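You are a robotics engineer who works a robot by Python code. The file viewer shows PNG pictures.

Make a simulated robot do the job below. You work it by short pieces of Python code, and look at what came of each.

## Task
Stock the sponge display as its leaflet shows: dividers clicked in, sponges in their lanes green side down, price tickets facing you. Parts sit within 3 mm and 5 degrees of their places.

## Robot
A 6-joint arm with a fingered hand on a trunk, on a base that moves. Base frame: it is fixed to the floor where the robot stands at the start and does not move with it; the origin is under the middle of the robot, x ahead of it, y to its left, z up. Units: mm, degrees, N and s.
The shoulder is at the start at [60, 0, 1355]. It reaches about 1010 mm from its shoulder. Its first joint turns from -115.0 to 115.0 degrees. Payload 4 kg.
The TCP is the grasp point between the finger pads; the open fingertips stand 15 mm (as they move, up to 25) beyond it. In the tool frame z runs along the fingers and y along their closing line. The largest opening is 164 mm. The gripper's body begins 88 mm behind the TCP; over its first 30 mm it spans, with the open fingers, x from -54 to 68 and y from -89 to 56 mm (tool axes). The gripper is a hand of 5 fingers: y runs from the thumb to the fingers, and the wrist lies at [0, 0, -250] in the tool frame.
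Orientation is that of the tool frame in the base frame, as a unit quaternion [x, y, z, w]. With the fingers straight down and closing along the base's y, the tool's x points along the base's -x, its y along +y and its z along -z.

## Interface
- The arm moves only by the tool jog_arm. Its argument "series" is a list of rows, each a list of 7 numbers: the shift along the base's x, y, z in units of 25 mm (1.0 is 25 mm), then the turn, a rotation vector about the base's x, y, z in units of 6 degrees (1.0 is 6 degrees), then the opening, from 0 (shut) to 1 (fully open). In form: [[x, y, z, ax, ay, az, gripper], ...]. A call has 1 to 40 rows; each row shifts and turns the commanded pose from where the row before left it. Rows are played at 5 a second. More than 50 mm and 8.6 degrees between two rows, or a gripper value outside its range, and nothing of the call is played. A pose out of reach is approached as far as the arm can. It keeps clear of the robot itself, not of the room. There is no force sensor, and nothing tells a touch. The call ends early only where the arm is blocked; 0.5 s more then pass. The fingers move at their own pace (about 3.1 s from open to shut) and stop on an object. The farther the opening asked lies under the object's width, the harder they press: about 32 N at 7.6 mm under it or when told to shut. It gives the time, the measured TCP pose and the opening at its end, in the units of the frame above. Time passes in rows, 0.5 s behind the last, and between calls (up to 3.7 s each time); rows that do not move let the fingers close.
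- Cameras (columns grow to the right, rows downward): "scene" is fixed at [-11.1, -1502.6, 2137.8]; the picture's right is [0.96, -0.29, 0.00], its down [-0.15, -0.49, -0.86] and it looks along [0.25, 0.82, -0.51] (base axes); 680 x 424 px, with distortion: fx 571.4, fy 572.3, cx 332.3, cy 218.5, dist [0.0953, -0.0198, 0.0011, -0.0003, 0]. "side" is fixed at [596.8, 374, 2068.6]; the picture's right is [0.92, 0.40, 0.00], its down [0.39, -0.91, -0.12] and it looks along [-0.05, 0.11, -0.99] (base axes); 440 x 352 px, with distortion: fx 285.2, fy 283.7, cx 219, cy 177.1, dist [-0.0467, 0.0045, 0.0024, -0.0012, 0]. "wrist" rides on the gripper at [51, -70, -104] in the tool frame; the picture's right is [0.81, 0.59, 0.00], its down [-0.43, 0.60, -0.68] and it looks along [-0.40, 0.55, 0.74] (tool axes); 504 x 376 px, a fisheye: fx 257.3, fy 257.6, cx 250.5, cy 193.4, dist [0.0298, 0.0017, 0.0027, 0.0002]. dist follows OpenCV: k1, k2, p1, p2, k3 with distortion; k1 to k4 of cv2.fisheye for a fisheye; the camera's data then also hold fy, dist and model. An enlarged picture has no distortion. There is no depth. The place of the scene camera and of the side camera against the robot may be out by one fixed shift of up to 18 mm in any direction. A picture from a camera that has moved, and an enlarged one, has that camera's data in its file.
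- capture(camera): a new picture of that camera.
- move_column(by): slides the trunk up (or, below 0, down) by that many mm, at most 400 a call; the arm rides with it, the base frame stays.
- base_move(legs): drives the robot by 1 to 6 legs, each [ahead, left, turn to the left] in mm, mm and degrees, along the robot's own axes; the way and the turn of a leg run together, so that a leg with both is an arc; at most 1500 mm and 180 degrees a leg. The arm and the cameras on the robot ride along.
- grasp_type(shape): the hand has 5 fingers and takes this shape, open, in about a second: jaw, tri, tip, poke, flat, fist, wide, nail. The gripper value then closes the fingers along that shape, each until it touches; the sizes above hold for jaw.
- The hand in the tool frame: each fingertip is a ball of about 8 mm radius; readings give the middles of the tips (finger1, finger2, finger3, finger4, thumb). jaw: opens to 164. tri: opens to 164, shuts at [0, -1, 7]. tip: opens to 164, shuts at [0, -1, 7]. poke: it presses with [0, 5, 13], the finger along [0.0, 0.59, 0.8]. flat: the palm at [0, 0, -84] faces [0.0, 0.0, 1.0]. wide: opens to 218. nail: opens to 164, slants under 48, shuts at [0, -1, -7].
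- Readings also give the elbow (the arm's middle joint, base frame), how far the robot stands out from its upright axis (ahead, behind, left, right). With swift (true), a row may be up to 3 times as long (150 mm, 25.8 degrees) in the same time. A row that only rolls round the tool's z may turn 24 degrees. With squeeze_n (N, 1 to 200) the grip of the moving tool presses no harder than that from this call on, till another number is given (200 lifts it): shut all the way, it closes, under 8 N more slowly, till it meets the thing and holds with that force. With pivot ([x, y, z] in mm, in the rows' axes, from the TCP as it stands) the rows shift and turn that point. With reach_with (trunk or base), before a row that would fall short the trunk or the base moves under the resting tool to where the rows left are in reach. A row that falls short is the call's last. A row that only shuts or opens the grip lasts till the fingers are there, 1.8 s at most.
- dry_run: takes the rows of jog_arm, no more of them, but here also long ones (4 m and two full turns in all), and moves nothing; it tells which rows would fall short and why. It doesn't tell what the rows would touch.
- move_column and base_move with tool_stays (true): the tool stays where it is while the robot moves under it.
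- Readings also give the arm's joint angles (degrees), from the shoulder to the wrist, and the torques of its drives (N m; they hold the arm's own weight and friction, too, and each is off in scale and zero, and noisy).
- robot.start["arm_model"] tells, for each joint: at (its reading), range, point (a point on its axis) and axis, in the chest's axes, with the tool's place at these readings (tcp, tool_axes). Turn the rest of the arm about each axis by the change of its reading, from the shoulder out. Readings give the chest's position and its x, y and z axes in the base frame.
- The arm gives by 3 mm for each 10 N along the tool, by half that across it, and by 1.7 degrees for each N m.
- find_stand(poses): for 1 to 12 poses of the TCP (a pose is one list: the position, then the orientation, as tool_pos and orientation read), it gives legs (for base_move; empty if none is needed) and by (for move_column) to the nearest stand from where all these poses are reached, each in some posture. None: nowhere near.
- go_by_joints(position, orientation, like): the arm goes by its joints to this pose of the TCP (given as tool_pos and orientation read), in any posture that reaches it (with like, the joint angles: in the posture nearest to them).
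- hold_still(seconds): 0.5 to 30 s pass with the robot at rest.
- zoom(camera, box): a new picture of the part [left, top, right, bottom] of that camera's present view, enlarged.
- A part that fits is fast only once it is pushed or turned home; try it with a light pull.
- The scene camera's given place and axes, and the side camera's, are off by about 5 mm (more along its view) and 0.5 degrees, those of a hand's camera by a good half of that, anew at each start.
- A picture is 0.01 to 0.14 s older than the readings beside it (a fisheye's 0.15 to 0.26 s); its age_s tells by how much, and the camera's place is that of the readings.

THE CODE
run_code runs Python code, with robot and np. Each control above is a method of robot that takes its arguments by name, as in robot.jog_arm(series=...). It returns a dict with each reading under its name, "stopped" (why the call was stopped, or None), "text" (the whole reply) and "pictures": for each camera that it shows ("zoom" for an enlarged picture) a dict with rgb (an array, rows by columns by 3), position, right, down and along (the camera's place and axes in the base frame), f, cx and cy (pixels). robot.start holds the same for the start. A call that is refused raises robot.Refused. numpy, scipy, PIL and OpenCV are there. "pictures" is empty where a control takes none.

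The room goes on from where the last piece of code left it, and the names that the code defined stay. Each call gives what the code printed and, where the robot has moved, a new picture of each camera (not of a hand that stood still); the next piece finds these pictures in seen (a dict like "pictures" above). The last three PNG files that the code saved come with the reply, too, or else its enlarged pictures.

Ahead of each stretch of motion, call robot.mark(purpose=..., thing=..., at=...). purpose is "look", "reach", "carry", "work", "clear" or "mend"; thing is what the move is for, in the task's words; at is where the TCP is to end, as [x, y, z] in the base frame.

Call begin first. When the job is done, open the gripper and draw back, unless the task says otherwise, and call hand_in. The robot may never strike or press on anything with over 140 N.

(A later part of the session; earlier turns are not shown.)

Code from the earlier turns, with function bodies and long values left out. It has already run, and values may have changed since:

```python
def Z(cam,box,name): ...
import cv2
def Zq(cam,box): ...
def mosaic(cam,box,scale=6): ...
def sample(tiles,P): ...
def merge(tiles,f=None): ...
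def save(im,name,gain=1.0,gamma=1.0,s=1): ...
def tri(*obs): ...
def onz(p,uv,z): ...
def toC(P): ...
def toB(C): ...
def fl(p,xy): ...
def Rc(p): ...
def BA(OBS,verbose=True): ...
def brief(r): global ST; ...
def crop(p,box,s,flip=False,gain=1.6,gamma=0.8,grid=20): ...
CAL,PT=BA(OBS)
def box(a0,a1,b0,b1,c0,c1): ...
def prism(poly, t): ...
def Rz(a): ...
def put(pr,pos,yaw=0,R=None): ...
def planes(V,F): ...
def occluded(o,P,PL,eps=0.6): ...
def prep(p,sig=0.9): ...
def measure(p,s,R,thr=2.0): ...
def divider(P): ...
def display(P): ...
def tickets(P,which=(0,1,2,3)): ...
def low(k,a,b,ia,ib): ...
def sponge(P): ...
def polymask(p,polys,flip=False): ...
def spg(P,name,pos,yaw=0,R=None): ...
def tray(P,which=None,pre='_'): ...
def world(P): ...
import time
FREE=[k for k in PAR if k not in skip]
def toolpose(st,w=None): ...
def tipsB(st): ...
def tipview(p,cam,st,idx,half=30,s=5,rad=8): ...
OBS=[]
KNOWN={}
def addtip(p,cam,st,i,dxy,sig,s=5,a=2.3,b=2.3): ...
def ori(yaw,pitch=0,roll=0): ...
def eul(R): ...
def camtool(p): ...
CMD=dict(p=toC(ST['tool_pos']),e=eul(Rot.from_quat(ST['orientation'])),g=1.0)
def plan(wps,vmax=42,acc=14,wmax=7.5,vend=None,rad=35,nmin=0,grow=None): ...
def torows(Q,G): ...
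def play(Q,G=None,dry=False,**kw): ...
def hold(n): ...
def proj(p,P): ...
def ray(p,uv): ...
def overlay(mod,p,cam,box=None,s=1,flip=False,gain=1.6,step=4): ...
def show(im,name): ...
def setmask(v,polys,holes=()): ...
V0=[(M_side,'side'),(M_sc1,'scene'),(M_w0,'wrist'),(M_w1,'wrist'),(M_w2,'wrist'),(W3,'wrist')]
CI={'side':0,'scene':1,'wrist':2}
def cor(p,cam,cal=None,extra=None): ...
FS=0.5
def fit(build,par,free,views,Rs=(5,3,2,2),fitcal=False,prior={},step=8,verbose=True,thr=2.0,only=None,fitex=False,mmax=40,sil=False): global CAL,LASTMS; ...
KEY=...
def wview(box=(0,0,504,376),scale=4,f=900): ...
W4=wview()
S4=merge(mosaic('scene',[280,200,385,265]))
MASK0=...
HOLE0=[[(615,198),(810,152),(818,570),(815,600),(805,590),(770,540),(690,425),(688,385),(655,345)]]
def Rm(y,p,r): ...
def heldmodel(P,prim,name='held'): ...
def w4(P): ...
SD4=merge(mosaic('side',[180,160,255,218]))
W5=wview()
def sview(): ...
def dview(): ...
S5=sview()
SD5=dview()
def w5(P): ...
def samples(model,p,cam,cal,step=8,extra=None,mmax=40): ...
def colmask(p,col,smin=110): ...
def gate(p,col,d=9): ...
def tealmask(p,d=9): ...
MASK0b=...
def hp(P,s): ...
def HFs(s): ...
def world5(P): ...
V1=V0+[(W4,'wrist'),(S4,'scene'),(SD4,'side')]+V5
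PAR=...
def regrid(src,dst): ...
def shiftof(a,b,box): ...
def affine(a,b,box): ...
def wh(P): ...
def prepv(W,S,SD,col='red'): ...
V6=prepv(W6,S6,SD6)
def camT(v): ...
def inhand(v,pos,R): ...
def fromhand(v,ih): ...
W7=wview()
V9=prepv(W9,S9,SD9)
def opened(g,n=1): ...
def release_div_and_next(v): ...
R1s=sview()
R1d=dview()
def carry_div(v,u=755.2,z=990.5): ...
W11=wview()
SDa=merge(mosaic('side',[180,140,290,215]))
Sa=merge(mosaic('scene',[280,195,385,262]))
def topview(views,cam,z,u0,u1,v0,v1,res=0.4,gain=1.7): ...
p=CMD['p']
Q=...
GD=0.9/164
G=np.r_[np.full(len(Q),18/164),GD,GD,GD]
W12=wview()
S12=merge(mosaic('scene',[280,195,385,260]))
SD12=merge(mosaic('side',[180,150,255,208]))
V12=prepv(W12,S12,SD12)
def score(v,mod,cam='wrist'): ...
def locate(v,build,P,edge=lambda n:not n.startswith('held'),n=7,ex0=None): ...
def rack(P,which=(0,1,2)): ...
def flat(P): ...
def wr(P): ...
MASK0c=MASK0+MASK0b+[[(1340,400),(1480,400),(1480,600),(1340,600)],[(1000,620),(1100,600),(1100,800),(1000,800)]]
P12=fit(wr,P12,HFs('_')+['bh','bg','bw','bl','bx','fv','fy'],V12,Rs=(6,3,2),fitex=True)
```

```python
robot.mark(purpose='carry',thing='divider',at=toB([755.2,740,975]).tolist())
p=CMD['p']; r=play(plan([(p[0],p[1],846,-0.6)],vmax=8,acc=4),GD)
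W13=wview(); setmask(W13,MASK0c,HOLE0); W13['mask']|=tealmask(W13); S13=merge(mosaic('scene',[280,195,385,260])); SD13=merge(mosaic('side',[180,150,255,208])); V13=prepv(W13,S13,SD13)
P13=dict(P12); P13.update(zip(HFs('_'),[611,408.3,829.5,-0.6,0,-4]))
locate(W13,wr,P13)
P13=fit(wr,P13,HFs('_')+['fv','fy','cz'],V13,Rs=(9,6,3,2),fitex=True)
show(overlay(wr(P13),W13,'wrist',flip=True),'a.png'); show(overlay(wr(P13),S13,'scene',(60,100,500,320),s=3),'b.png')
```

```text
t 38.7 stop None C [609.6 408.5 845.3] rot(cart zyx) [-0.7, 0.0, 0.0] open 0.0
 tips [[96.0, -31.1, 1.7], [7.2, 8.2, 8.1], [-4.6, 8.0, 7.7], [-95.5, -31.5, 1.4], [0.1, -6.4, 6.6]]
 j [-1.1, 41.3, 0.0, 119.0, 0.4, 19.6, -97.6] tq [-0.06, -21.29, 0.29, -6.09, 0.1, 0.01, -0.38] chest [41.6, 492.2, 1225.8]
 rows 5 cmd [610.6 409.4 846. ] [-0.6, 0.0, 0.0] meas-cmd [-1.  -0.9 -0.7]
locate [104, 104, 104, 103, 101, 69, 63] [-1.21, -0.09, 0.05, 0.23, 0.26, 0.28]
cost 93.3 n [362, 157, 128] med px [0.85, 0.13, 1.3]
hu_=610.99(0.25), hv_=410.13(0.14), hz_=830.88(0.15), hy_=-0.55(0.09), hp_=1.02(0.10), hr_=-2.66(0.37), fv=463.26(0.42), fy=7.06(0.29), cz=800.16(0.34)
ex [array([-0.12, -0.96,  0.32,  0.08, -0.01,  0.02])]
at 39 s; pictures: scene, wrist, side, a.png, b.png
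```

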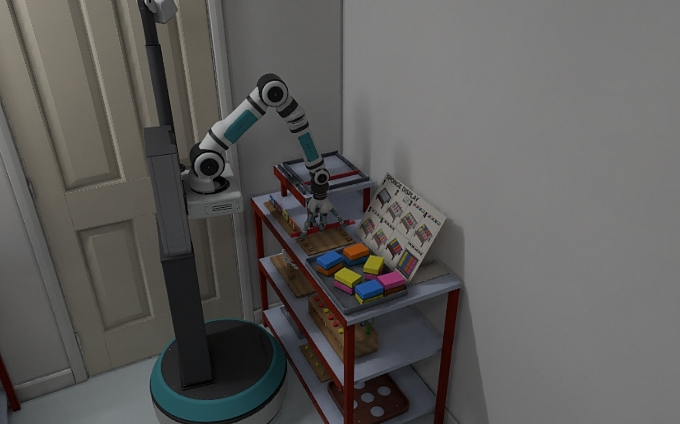

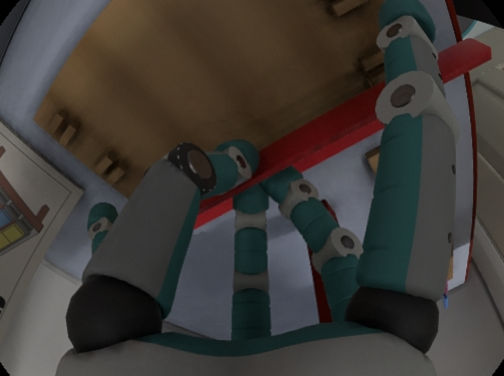

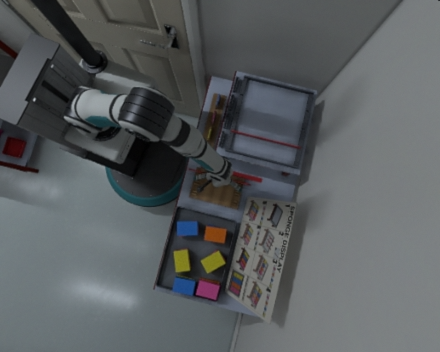

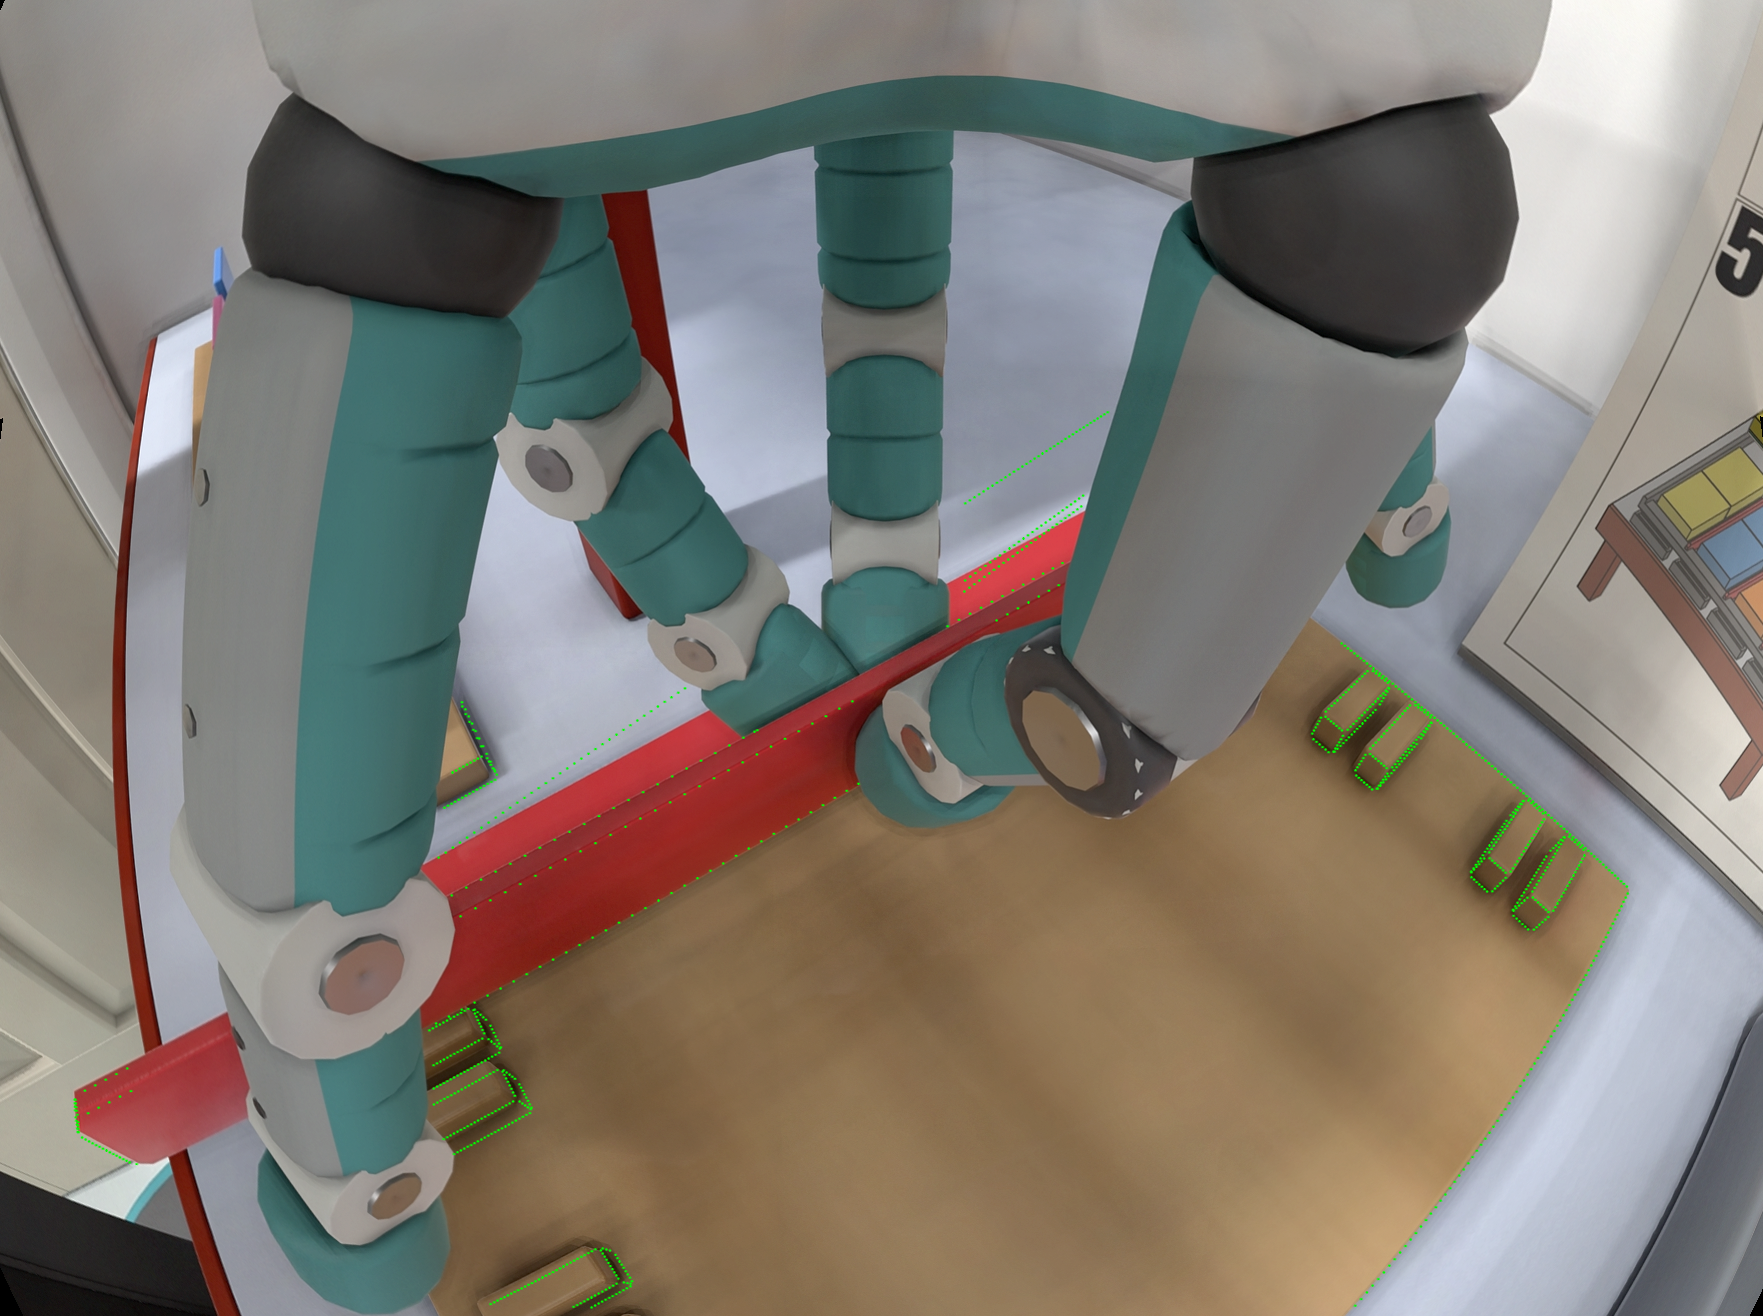

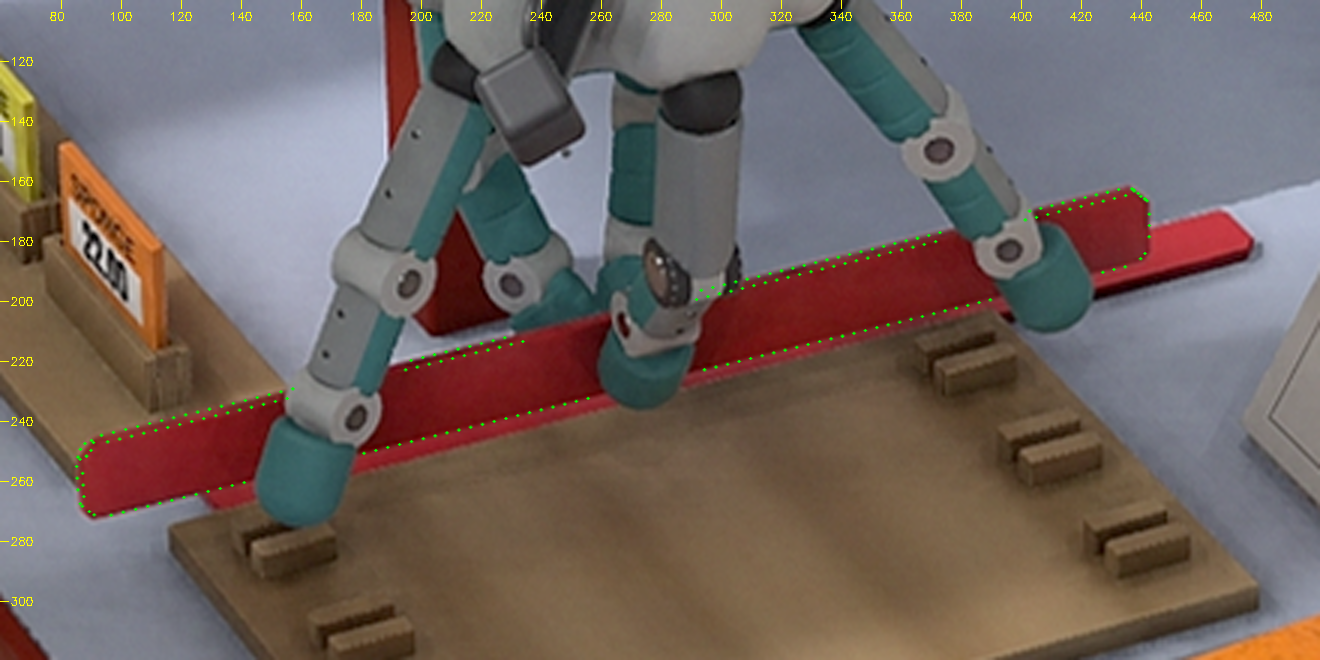

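```python
p=CMD['p']
Q=plan([(p[0],p[1]-4,920,-0.6),(622,405,1026,-0.6,-0.4,2),(754.3,739.5,1026,-0.63,-0.7,3),(754.3,739.5,994,-0.63,-0.7,3)],vmax=38,acc=8,vend=4,rad=[25,40,22])
r=play(Q,GD)
W14=wview(); setmask(W14,MASK0c,HOLE0); W14['mask']|=tealmask(W14); S14=sview(); SD14=dview(); V14=prepv(W14,S14,SD14)
PLACED=[2]
def divpos(P,i): return np.array([P['du'],P['dv'],P['dz']+0.7])+Rz(P['dyaw'])@[0,(1-i)*P['pitch'],0]
def shelf(P):
    m=display(P)
    for i in PLACED: m['pdiv%d'%i]=put(divider(P),divpos(P,i),P['dyaw'])
    return m
def wh(P):
    m=shelf(P); pos,R=hp(P,'_'); m['held']=put(divider(P),pos,R=R); return m
P14=dict(PAR); P14.update(zip(HFs('_'),[759.5,740.5,980,-0.62,0,0]))
show(overlay(wh(P14),SD14,'side',(150,100,660,340),3),'a.png'); show(overlay(wh(P14),S14,'scene',(90,100,490,260),4),'b.png'); show(overlay(wh(P14),W14,'wrist',flip=True),'c.png')
```

```text
t 43.6 stop None C [754.8 737.5 992.8] rot(cart zyx) [-0.83, -0.68, 2.94] open 0.0
 tips [[96.0, -31.1, 1.7], [7.2, 8.2, 8.1], [-4.6, 8.0, 7.7], [-95.5, -31.5, 1.4], [0.4, -5.6, 6.4]]
 j [-33.1, 44.5, 0.0, 81.2, 3.1, 52.5, -67.0] tq [0.57, -27.88, 0.5, -10.13, 0.09, -0.14, -0.3] chest [41.5, 493.2, 1224.4]
 rows 22 cmd [754.3 739.5 994. ] [-0.63, -0.7, 3.0] meas-cmd [ 0.5 -2.  -1.2]
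at 44 s; pictures: scene, wrist, side, a.png, b.png, c.png
```

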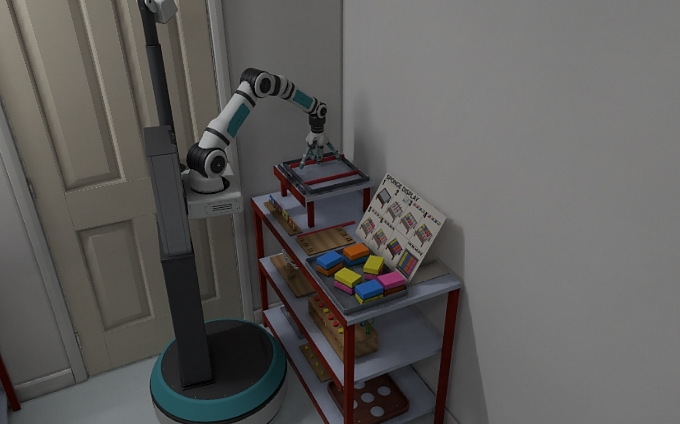

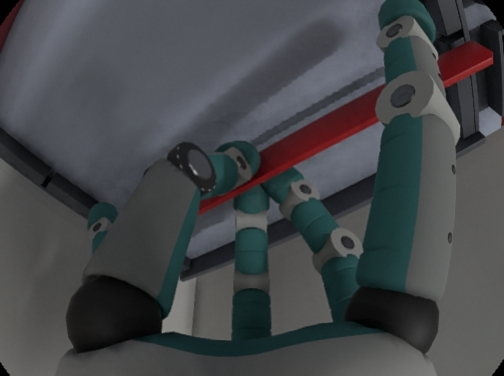

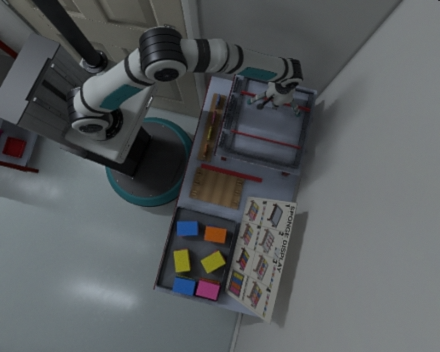

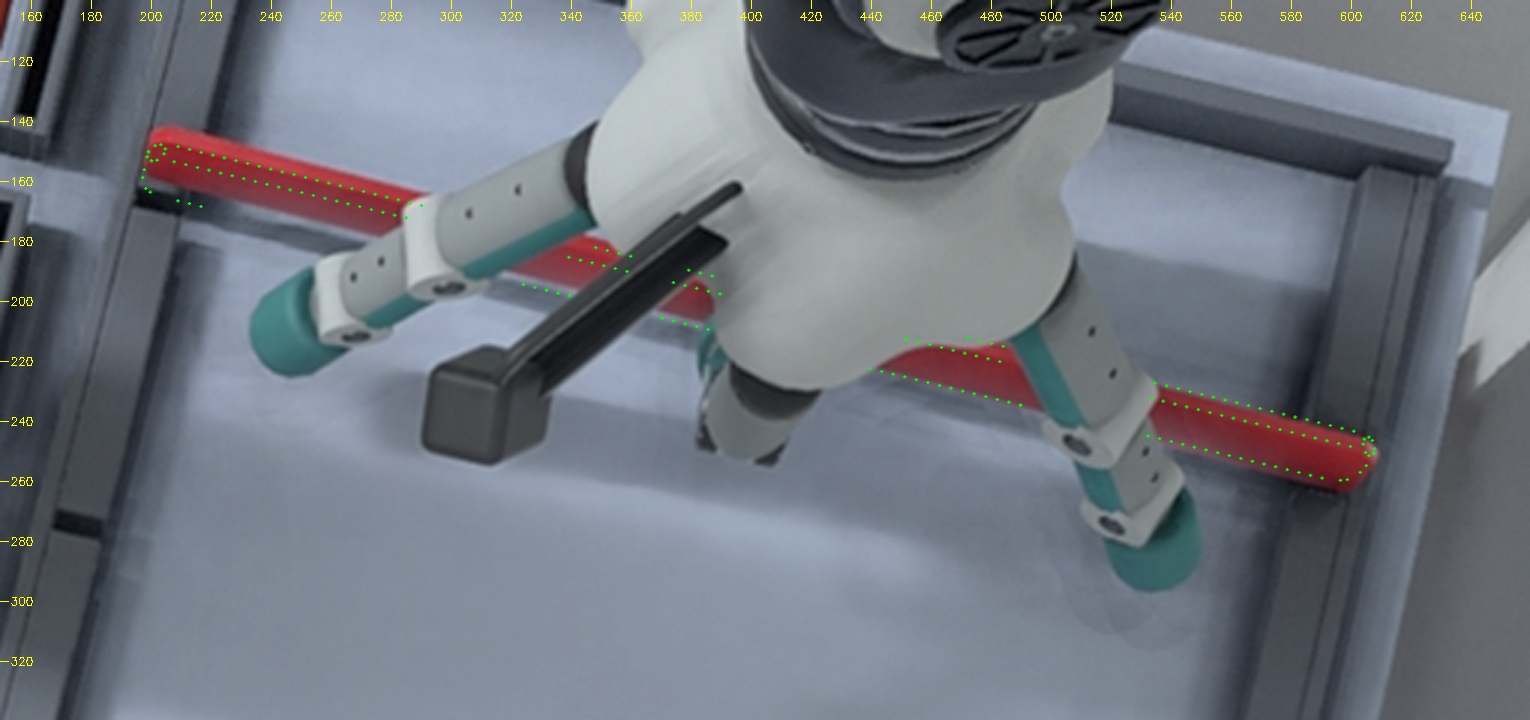

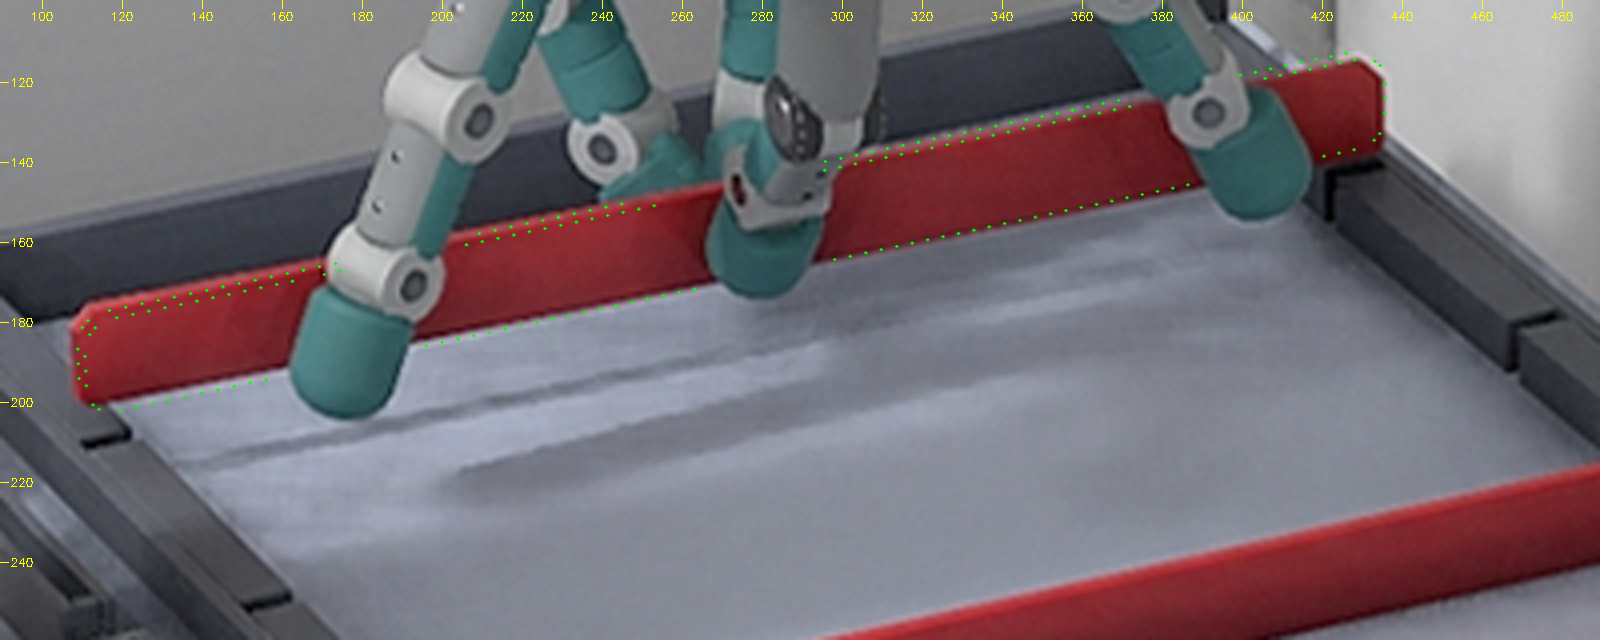

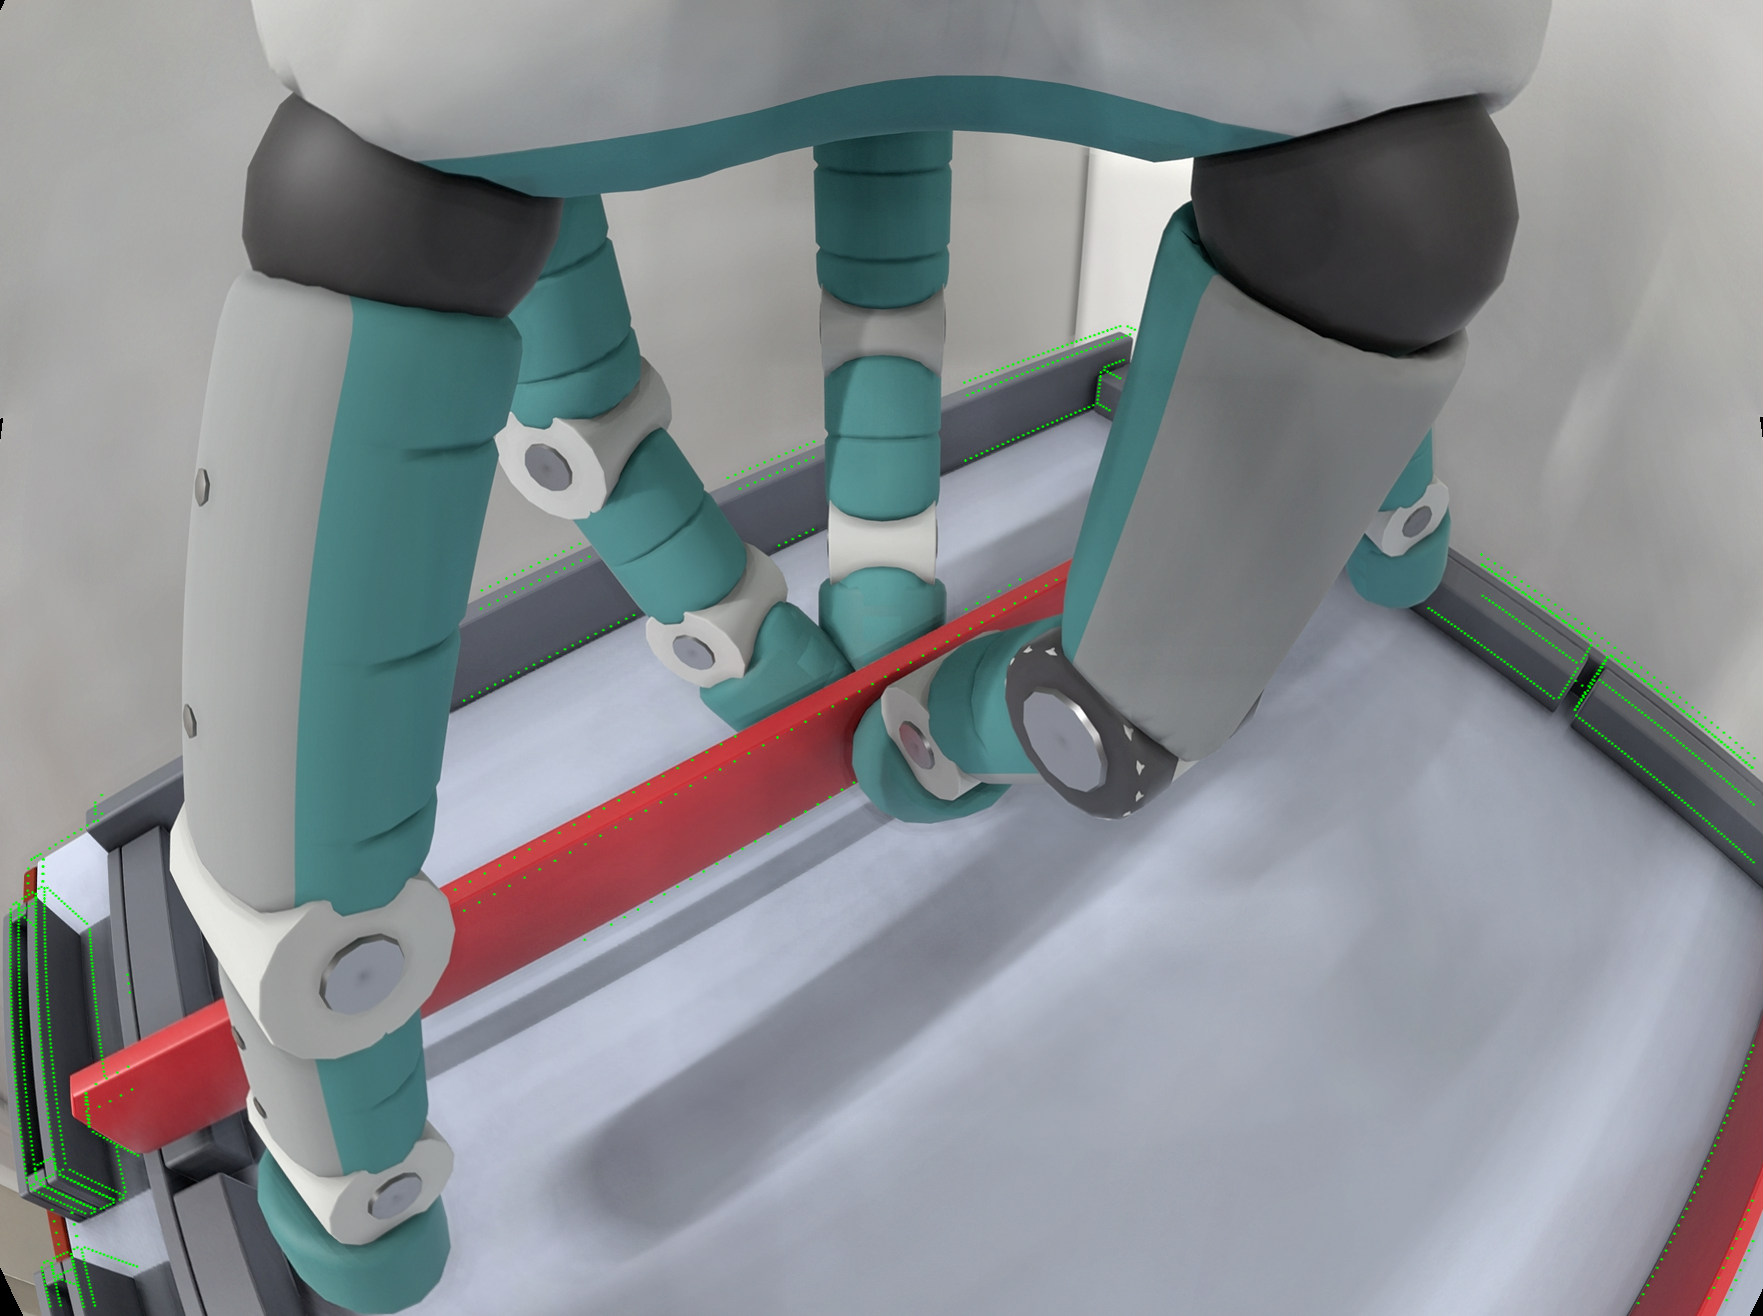

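```python
P14=fit(wh,dict(P14,hy_=-1.5,hv_=741,hz_=980,hp_=0.2),HFs('_'),V14[1:],Rs=(5,3,2),prior={'hr_':1})
locate(W14,wh,P14,ex0=np.array([-1.7,1.3,-.5,0,0,0]))
setmask(W11,MASK0c,HOLE0); W11['mask']|=tealmask(W11); locate(W11,shelf,PAR,ex0=np.array([-1.7,1.3,-.5,0,0,0]))
locate(W7,shelf,PAR,edge=lambda n:not n.startswith(('held','pdiv')),ex0=np.array([-1.7,1.3,-.5,0,0,0]))
# extra intrinsics: aspect, principal point, radial term
CAL['k']=np.zeros((3,4))
def cor(p,cam,cal=None,extra=None):
    cal=cal or CAL
    if '_R' not in p: p['_R']=Rc(p)
    R=p['_R']; c=cal[cam] if extra is None else cal[cam]+extra
    pos=np.array(p['position'],float)+R@c[:3]+(cal['shift'] if cam!='wrist' else 0)
    R2=R@cv2.Rodrigues(np.radians(c[3:]))[0]
    q=dict(p); del q['_R']; q.update(position=pos,right=R2[:,0],down=R2[:,1],along=R2[:,2],f=p['f']*(1+cal['f'][CI[cam]]/100),kk=cal['k'][CI[cam]]/100); return q
def proj(p,P):
    P=np.asarray(P,float); d=P-p['position']; z=d@p['along']; x=d@p['right']; y=d@p['down']
    if p.get('eq'):
        r=np.hypot(x,y)+1e-9; k=np.arctan2(r,z)/r; x,y,z=x*k,y*k,np.hypot(r,z)
    else: x,y=x/z,y/z
    if 'kk' in p:
        a,dx,dy,k1=p['kk']; s=1+k1*(x*x+y*y); x,y=x*s*(1+a)+dx,y*s*(1-a)+dy
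    return np.stack([p['cx']+p['f']*x,p['cy']+p['f']*y],-1),z
def ray(p,uv):
    x,y=(uv[0]-p['cx'])/p['f'],(uv[1]-p['cy'])/p['f']
    if 'kk' in p:
        a,dx,dy,k1=p['kk']; x,y=(x-dx)/(1+a),(y-dy)/(1-a); s=1+k1*(x*x+y*y); x,y=x/s,y/s
    if p.get('eq'):
        t=np.hypot(x,y); d=p['along']*np.cos(t)+(p['right']*x+p['down']*y)*np.sinc(t/np.pi)
    else: d=p['along']+p['right']*x+p['down']*y
    return np.array(p['position'],float),d/np.linalg.norm(d)
def fit(build,par,free,views,Rs=(5,3,2,2),fitcal=False,prior={},step=8,verbose=True,thr=2.0,only=None,fitex=False,mmax=40,iters=8):
    global CAL,LASTMS
    par=dict(par); p0=dict(par); cal=CAL
    sig=np.r_[3,3,6,.35,.35,.35,3,3,6,.35,.35,.35,2,2,3,.25,.25,.25,9,9,9,FS,FS,FS,np.tile([.15,.3,.3,.5],3)]; nc=36 if fitcal else 0
    wv=[p for p,c in views if c=='wrist'] if (fitcal or fitex) else []; nf=len(free)
    def un(x): y=x[nf:]; return {'side':y[0:6],'scene':y[6:12],'wrist':y[12:18],'shift':y[18:21],'f':y[21:24],'k':y[24:36].reshape(3,4)} if fitcal else cal
    for R in Rs:
        mod=build(par); ms=[measure(p,samples(mod,p,c,cal,step,p.get('ex'),mmax),R*p.get('rs',1),thr) for p,c in views]
        if only:
            keep=[i for i,n in enumerate(mod) if n.startswith(only)]
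            ms=[{k:v[np.isin(m['k'],keep)] for k,v in m.items()} for m in ms]
        cache={}
        def res(x):
            key=x[:nf].tobytes()
            if key not in cache:
                pp=dict(par); pp.update(zip(free,x[:nf])); cache[key]=np.vstack([v[0] for v in build(pp).values()])
            VV=cache[key]; r=[]; cl=un(x); iw=0
            for (p,c),m in zip(views,ms):
                ex=p.get('ex')
                if wv and c=='wrist': ex=x[nf+nc+6*iw:nf+nc+6+6*iw]; iw+=1
                P=VV[m['ia']]*(1-m['t'][:,None])+VV[m['ib']]*m['t'][:,None]
                rr=((proj(cor(p,c,cl,ex),P)[0]-m['m'])*m['n']).sum(1)/p.get('rs',1); sc=max(0.7,R/4)
                r.append(np.sign(rr)*np.sqrt(np.log1p((rr/sc)**2))*0.5*p.get('w',1)*np.minimum(1,m['G']/8)**.5)
            pr=[(x[i]-p0[k])/prior.get(k,10.) for i,k in enumerate(free)]
            if wv: pr=np.r_[pr,x[nf+nc:]/np.ravel([p.get('exs',[.7,.7,.7,.12,.12,.12]) for p in wv])]
            if fitcal: pr=np.r_[pr,x[nf:nf+nc]/sig,np.ravel([(proj(cor(p,c,cl),KNOWN[n])[0]-uv)/s for p,c,n,uv,s in OBS if n in KNOWN])]
            return np.concatenate(r+[pr])
        x=np.array([par[k] for k in free],float)
        if fitcal: x=np.r_[x,cal['side'],cal['scene'],cal['wrist'],cal['shift'],cal['f'],cal['k'].ravel()]
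        if wv: x=np.r_[x,np.ravel([p.get('ex',np.zeros(6)) for p in wv])]
        I=np.eye(len(x))
        for it in range(iters):
            r0=res(x); J=np.stack([(res(x+1e-3*I[i])-r0)/1e-3 for i in range(len(x))],1)
            Hh=J.T@J; dx=-np.linalg.solve(Hh+1e-6*I,J.T@r0); a=1.
            while a>0.05 and (res(x+a*dx)**2).sum()>(r0**2).sum(): a/=2
            x=x+a*dx; cache.clear()
            if np.abs(a*dx).max()<0.01: break
        par.update(zip(free,x[:nf])); cal=un(x)
        for i,p in enumerate(wv): p['ex']=x[nf+nc+6*i:nf+nc+6+6*i]
    sd=np.sqrt(np.diag(np.linalg.inv(Hh+1e-6*I))); LASTMS=ms
    if fitcal: CAL=cal
    if verbose:
        print('cost %.1f'%(r0**2).sum(),'n',[len(m['t']) for m in ms],'med px',[round(float(np.median(np.abs(((m['uv']-m['m'])*m['n']).sum(1)))),2) if len(m['t']) else None for m in ms])
        print(', '.join('%s=%.2f(%.2f)'%(k,par[k],s) for k,s in zip(free,sd) if verbose is True or k in verbose))
        with np.printoptions(precision=2):
            if wv: print('ex',[p['ex'] for p in wv])
            if fitcal:
                print(CAL,sd[nf:nf+nc]); print('tips',[(proj(cor(p,c,cal),KNOWN[n])[0]-uv) for p,c,n,uv,s in OBS if n in KNOWN])
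    return par
OBS=[o if o[1]!='wrist' else (o[0],o[1],o[2],o[3],np.array([7.,30])) for o in OBS]
def worldA(P):
    m=world(P)
    for s in('_4','_5','_14'): pos,R=hp(P,s); m['held'+s]=put(divider(P),pos,R=R)
    m['pdiv2']=put(divider(P),divpos(P,2),P['dyaw']); return m
PAR.update(zip(HFs('_14'),[P14[k] for k in HFs('_')])); PAR.update({k:P12[k] for k in('bh','bg','bw','bl','bx')})
for p,c in V0: p['use']=lambda n:not n.startswith(('held','pdiv'))
for p in(W4,S4,SD4): p['use']=lambda n:n not in('div2','held_5','held_14','pdiv2')
for p in(W5,S5,SD5): p['use']=lambda n:n not in('div2','held_4','held_14','pdiv2')
for p in(W14,S14,SD14): p['use']=lambda n:n not in('div0','div1','div2','held_4','held_5')
for p in(W11,W7): p['use']=lambda n:not n.startswith(('held','div'))
for p in(R1s,R1d): p['use']=lambda n:not n.startswith(('held','div')); p['edge']=lambda n:n.startswith(('deck','red','wall','end','rail','hol','pdiv'))
W7['edge']=lambda n:not n.startswith('pdiv')
polymask(R1s,[[(380,150),(680,150),(680,423),(380,423)]])
VA=V1+[(W11,'wrist'),(W7,'wrist'),(R1d,'side')]+V14
t0=time.time(); CAL0=CAL; PAR0=dict(PAR)
PAR=fit(worldA,PAR,FREE+['bh','bg','bw','bl','bx']+HFs('_4')+HFs('_5')+HFs('_14'),VA,Rs=(3,2,2),fitcal=True,step=16,mmax=30,prior={k:8 for k in PAR},verbose=KEY+tuple(HFs('_14'))+('rz','hr','hw','bh')); print(time.time()-t0)
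```

```text
cost 34.4 n [173, 174] med px [0.32, 0.18]
hu_=759.04(0.31), hv_=741.83(0.18), hz_=979.50(0.18), hy_=-1.61(0.09), hp_=0.29(0.12), hr_=-1.12(0.50)
locate [311, 307, 260, 260, 260, 259, 201] [-2.37, 2.53, 1.11, -0.05, -0.02, -0.1]
locate [472, 472, 470, 464, 341, 341, 286] [-2.28, 2.23, 0.24, 0.05, -0.11, -0.03]
locate [568, 567, 567, 567, 564, 557, 556] [-1.85, 2.23, 0.1, 0.04, -0.16, 0.08]
cost 1225.9 n [2069, 1598, 1089, 1632, 1152, 510, 555, 151, 144, 776, 164, 179, 441, 553, 1039, 421, 172, 173] med px [0.29, 0.43, 0.38, 0.37, 0.39, 0.38, 0.5, 0.89, 0.52, 0.38, 0.43, 0.2, 0.41, 0.41, 0.37, 0.37, 0.38, 0.29]
du=755.54(0.50), dv=663.14(0.57), dz=961.28(0.67), dyaw=-0.17(0.06), dw=181.04(0.21), L=145.35(0.17), Lm=141.17(0.16), Li=129.80(0.15), Wi=155.13(0.18), hw=19.76(0.09), hr=11.70(0.07), sw=4.96(0.17), pitch=78.47(0.09), vu2=609.76(0.37), vv2=317.88(0.47), vy2=-0.27(0.07), vL=139.78(0.17), vt=3.66(0.04), vz=809.84(0.78), vh=19.42(0.10), ra=109.95(0.14), rb=69.82(0.09), rz=808.56(0.78), cz=802.34(0.84), sL=41.98(0.07), sW=28.56(0.06), sh=28.98(0.11), sz=806.92(0.78), bh=7.91(0.17), hu_14=755.02(0.59), hv_14=742.61(0.64), hz_14=979.36(0.72), hy_14=-1.17(0.10), hp_14=0.35(0.12), hr_14=-1.93(0.36)
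ex [array([-0.53, -2.52,  0.05, -0.06,  0.01,  0.17]), array([-0.18, -0.43,  0.66, -0.06, -0.01,  0.04]), array([-0.07,  0.25, -0.57, -0.03, -0.1 ,  0.02]), array([ 0.09, -1.42,  0.19, -0.01,  0.11,  0.01]), array([ 0.66, -0.26,  0.02,  0.1 ,  0.08,  0.  ]), array([-0.27,  0.24, -0.48, -0.02,  0.  ,  0.05]), array([-0.  ,  0.63, -0.08,  0.04, -0.01, -0.02]), array([-0.12,  0.91,  0.12,  0.01, -0.05,  0.09]), array([ 0.44,  0.67,  0.41, -0.08,  0.07, -0.15])]
{'side': array([ 0.84,  2.74, -9.29,  0.12,  0.89,  0.14]), 'scene': array([-2.48,  4.98,  3.5 ,  1.34,  0.76,  0.43]), 'wrist': array([-1.26,  4.36,  4.51, -0.21,  0.18,  0.29]), 'shift': array([-11.8 ,  -8.63, -14.82]), 'f': array([-0.02,  0.26,  0.07]), 'k': array([[ 0.13,  0.95,  0.11,  0.97],
       [-0.2 ,  1.28, -1.58,  0.1 ],
       [-0.01, -0.03,  0.1 ,  0.01]])} [2.49 2.49 4.32 0.06 0.08 0.06 2.37 2.59 5.07 0.09 0.05 0.04 0.38 0.52 0.69 0.07 0.08 0.06 2.43 2.96 3.52 0.33 0.22 0.1  0.03 0.15 0.16 0.28 0.05 0.1  0.18
 0.5  0.03 0.1  0.1  0.06]
tips [array([-1.33,  1.34]), array([2.11, 1.21]), array([0.58, 1.21]), array([-1.15, -0.74]), array([ 1.36, -0.92]), array([ 0.3 , -1.17]), array([-0.57, -0.18]), array([-1.23,  1.37]), array([-1.  , -0.16]), array([ 0.07, -1.6 ]), array([-0.97, -0.67]), array([-1.81, -0.4 ]), array([-10.04,  -6.76])]
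77.20028638839722
at 44 s; pictures: none, as the robot has not moved
```

```python
def cleanv(V):
    for p,c in V: p.pop('use',None)
    return V
PLACED=[]
Pc=dict(PAR); Pc.update(zip(HFs('_'),[755.3,584.7,962,-0.17,0,0])); Pc=fit(wh,Pc,HFs('_'),V9[1:],Rs=(3,2),prior={'hr_':0.3}); print('slot',divpos(PAR,2))
Pc.update(hz_=975); Pc=fit(wh,Pc,HFs('_'),V6[1:],Rs=(3,2),prior={'hr_':0.3})
PLACED=[2]
Pc=dict(PAR); Pc.update(zip(HFs('_'),[PAR[k] for k in HFs('_14')])); Pc=fit(wh,Pc,HFs('_'),V14[1:],Rs=(2,2),prior={'hr_':0.3}); print('slot',divpos(PAR,0))
Q=plan([(754.8,738.2,990.5,0.35,-1.0,4.3)],vmax=2,acc=2,wmax=0.6)
r=play(Q,GD)
W15=wview(); setmask(W15,MASK0c,HOLE0); W15['mask']|=tealmask(W15); S15=sview(); SD15=dview(); V15=prepv(W15,S15,SD15)
P15=dict(PAR); P15.update(zip(HFs('_'),[755.6,741.6,976,-0.17,0,0])); P15=fit(wh,P15,HFs('_'),V15[1:],Rs=(3,2,2),prior={'hr_':0.5})
show(np.hstack([overlay(wh(P15),SD15,'side',(175,135,245,190),10),overlay(wh(P15),SD15,'side',(555,230,625,285),10)]),'b.png')
show(crop(W15,(20,950,420,1316),3,True),'a.png')
```

```text
cost 27.9 n [146, 157] med px [0.26, 0.16]
hu_=754.69(0.39), hv_=584.39(0.15), hz_=962.10(0.16), hy_=-0.26(0.07), hp_=-0.29(0.10), hr_=-0.06(0.28)
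slot [755.3 584.7 962. ]
cost 20.2 n [159, 179] med px [0.22, 0.26]
hu_=754.96(0.42), hv_=585.07(0.16), hz_=975.09(0.30), hy_=-0.09(0.09), hp_=0.11(0.20), hr_=-0.06(0.27)
cost 32.6 n [172, 174] med px [0.28, 0.24]
hu_=755.21(0.32), hv_=742.73(0.16), hz_=979.17(0.18), hy_=-1.14(0.09), hp_=0.34(0.12), hr_=-1.91(0.27)
slot [755.8 741.6 962. ]
t 44.7 stop None C [755.4 736.6 988.6] rot(cart zyx) [0.42, -1.04, 4.17] open 0.0
 tips [[96.0, -31.1, 1.7], [7.2, 8.2, 8.1], [-4.6, 8.0, 7.7], [-95.5, -31.5, 1.4], [0.4, -5.6, 6.4]]
 j [-32.5, 44.3, 0.0, 82.3, 4.5, 50.8, -69.7] tq [0.37, -26.71, 0.18, -10.29, 0.22, -0.17, -0.41] chest [41.5, 493.1, 1224.4]
 rows 4 cmd [754.8 738.2 990.5] [0.35, -1.0, 4.3] meas-cmd [ 0.6 -1.6 -1.9]
cost 42.6 n [168, 163] med px [0.21, 0.23]
hu_=756.24(0.37), hv_=741.59(0.18), hz_=974.79(0.17), hy_=0.05(0.09), hp_=-0.10(0.12), hr_=-0.10(0.40)
at 45 s; pictures: scene, wrist, side, b.png, a.png
```

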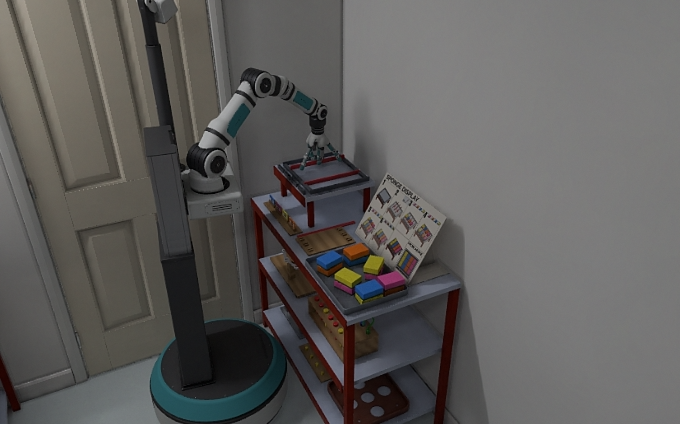

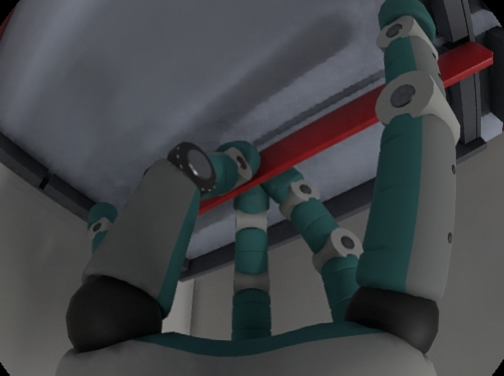

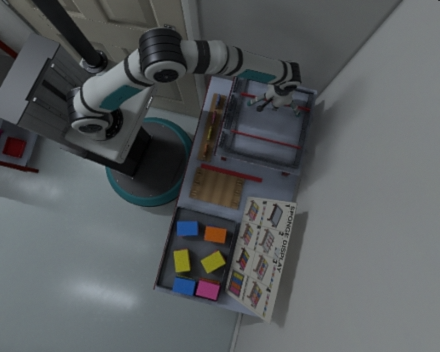

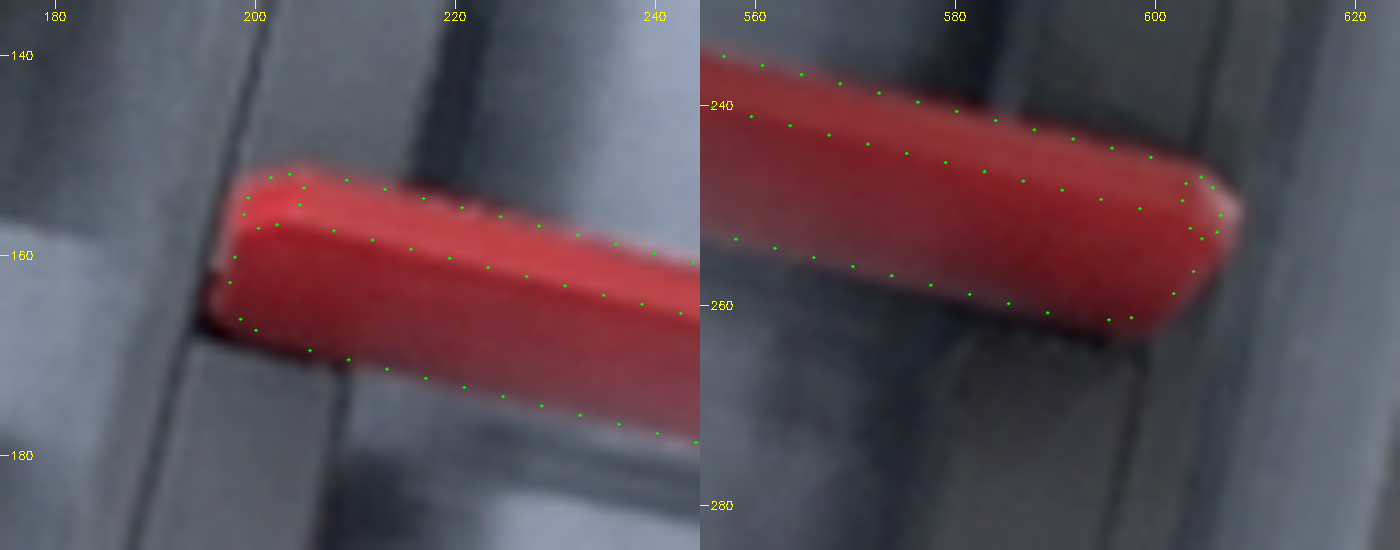

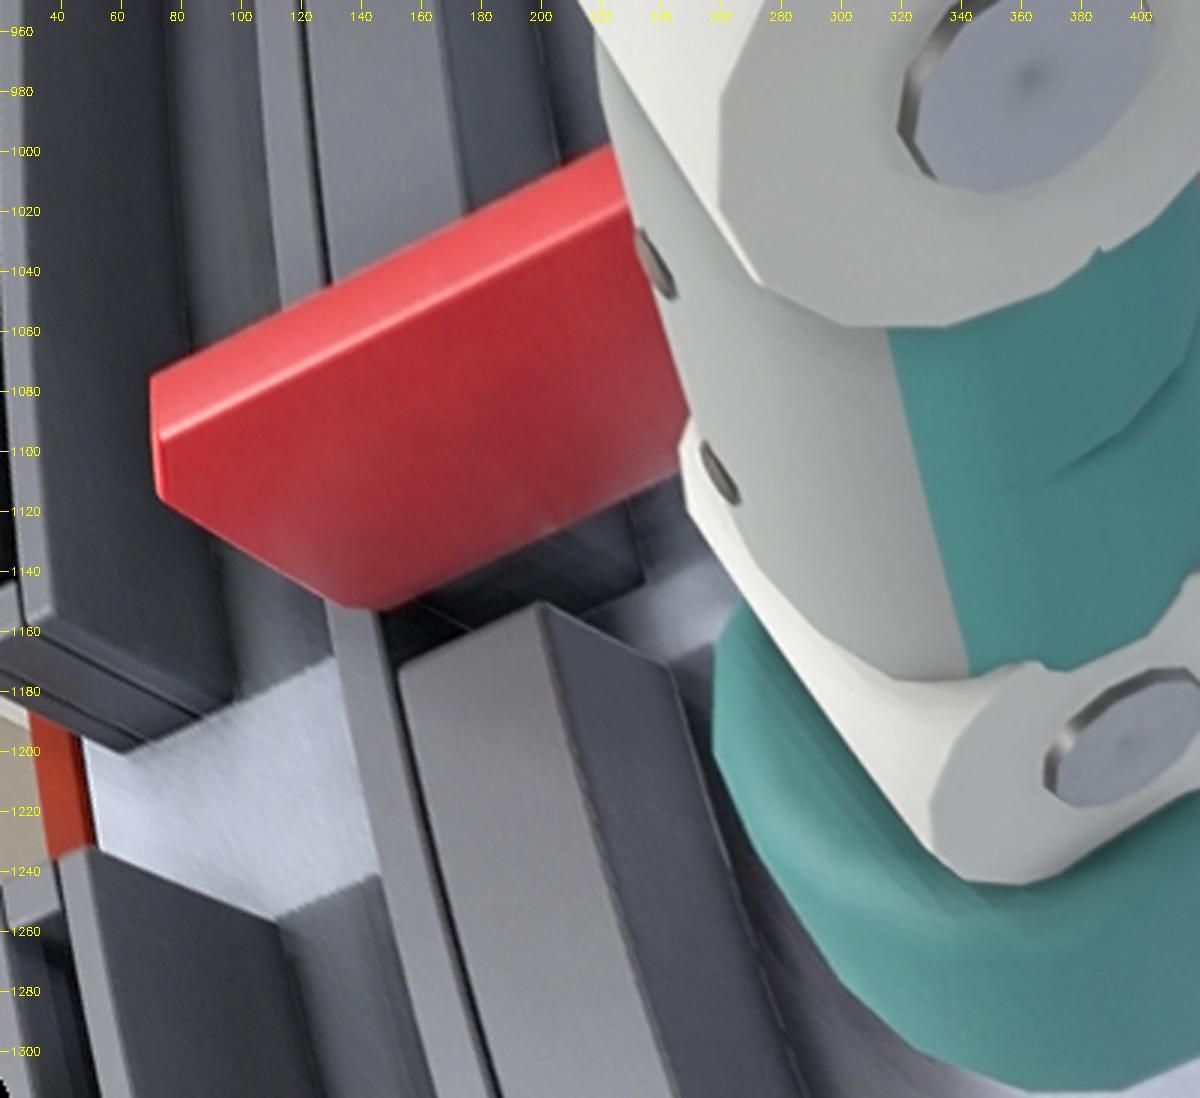

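```python
robot.mark(purpose='work',thing='divider',at=toB([754.2,738.5,975]).tolist())
Q=plan([(754.2,738.55,989.5,0.22,-1.0,4.3),(754.2,738.55,974.5,0.22,-1.0,4.3)],vmax=3.5,acc=1.5,rad=0.3)
r=play(Q,GD)
S16=sview(); SD16=dview(); W16=wview(); V16=prepv(W16,S16,SD16)
P16=fit(wh,dict(P15,hz_=962,hu_=755.5),HFs('_'),V16[1:],Rs=(5,3,2),prior={'hr_':0.5})
show(crop(S16,(90,110,490,270),4),'a.png'); show(crop(W16,(20,850,720,1316),2,True),'b.png')
```

```text
t 46.2 stop None C [753.6 736.8 976.6] rot(cart zyx) [0.41, -1.16, 4.16] open 0.0
 tips [[96.0, -31.1, 1.7], [7.4, 7.1, 7.3], [-4.6, 8.0, 7.7], [-95.5, -31.5, 1.4], [0.4, -5.6, 6.4]]
 j [-32.7, 45.6, 0.0, 82.3, 4.5, 49.5, -69.7] tq [-0.76, -23.98, -0.04, -8.97, 0.51, -0.35, -0.41] chest [41.0, 492.9, 1224.7]
 rows 7 cmd [754.2 738.5 974.5] [0.22, -1.0, 4.3] meas-cmd [-0.6 -1.7  2.1]
cost 32.9 n [156, 151] med px [0.25, 0.16]
hu_=755.70(0.41), hv_=741.59(0.17), hz_=962.52(0.18), hy_=-0.15(0.09), hp_=-0.07(0.12), hr_=-0.46(0.39)
at 46 s; pictures: scene, wrist, side, a.png, b.png
```

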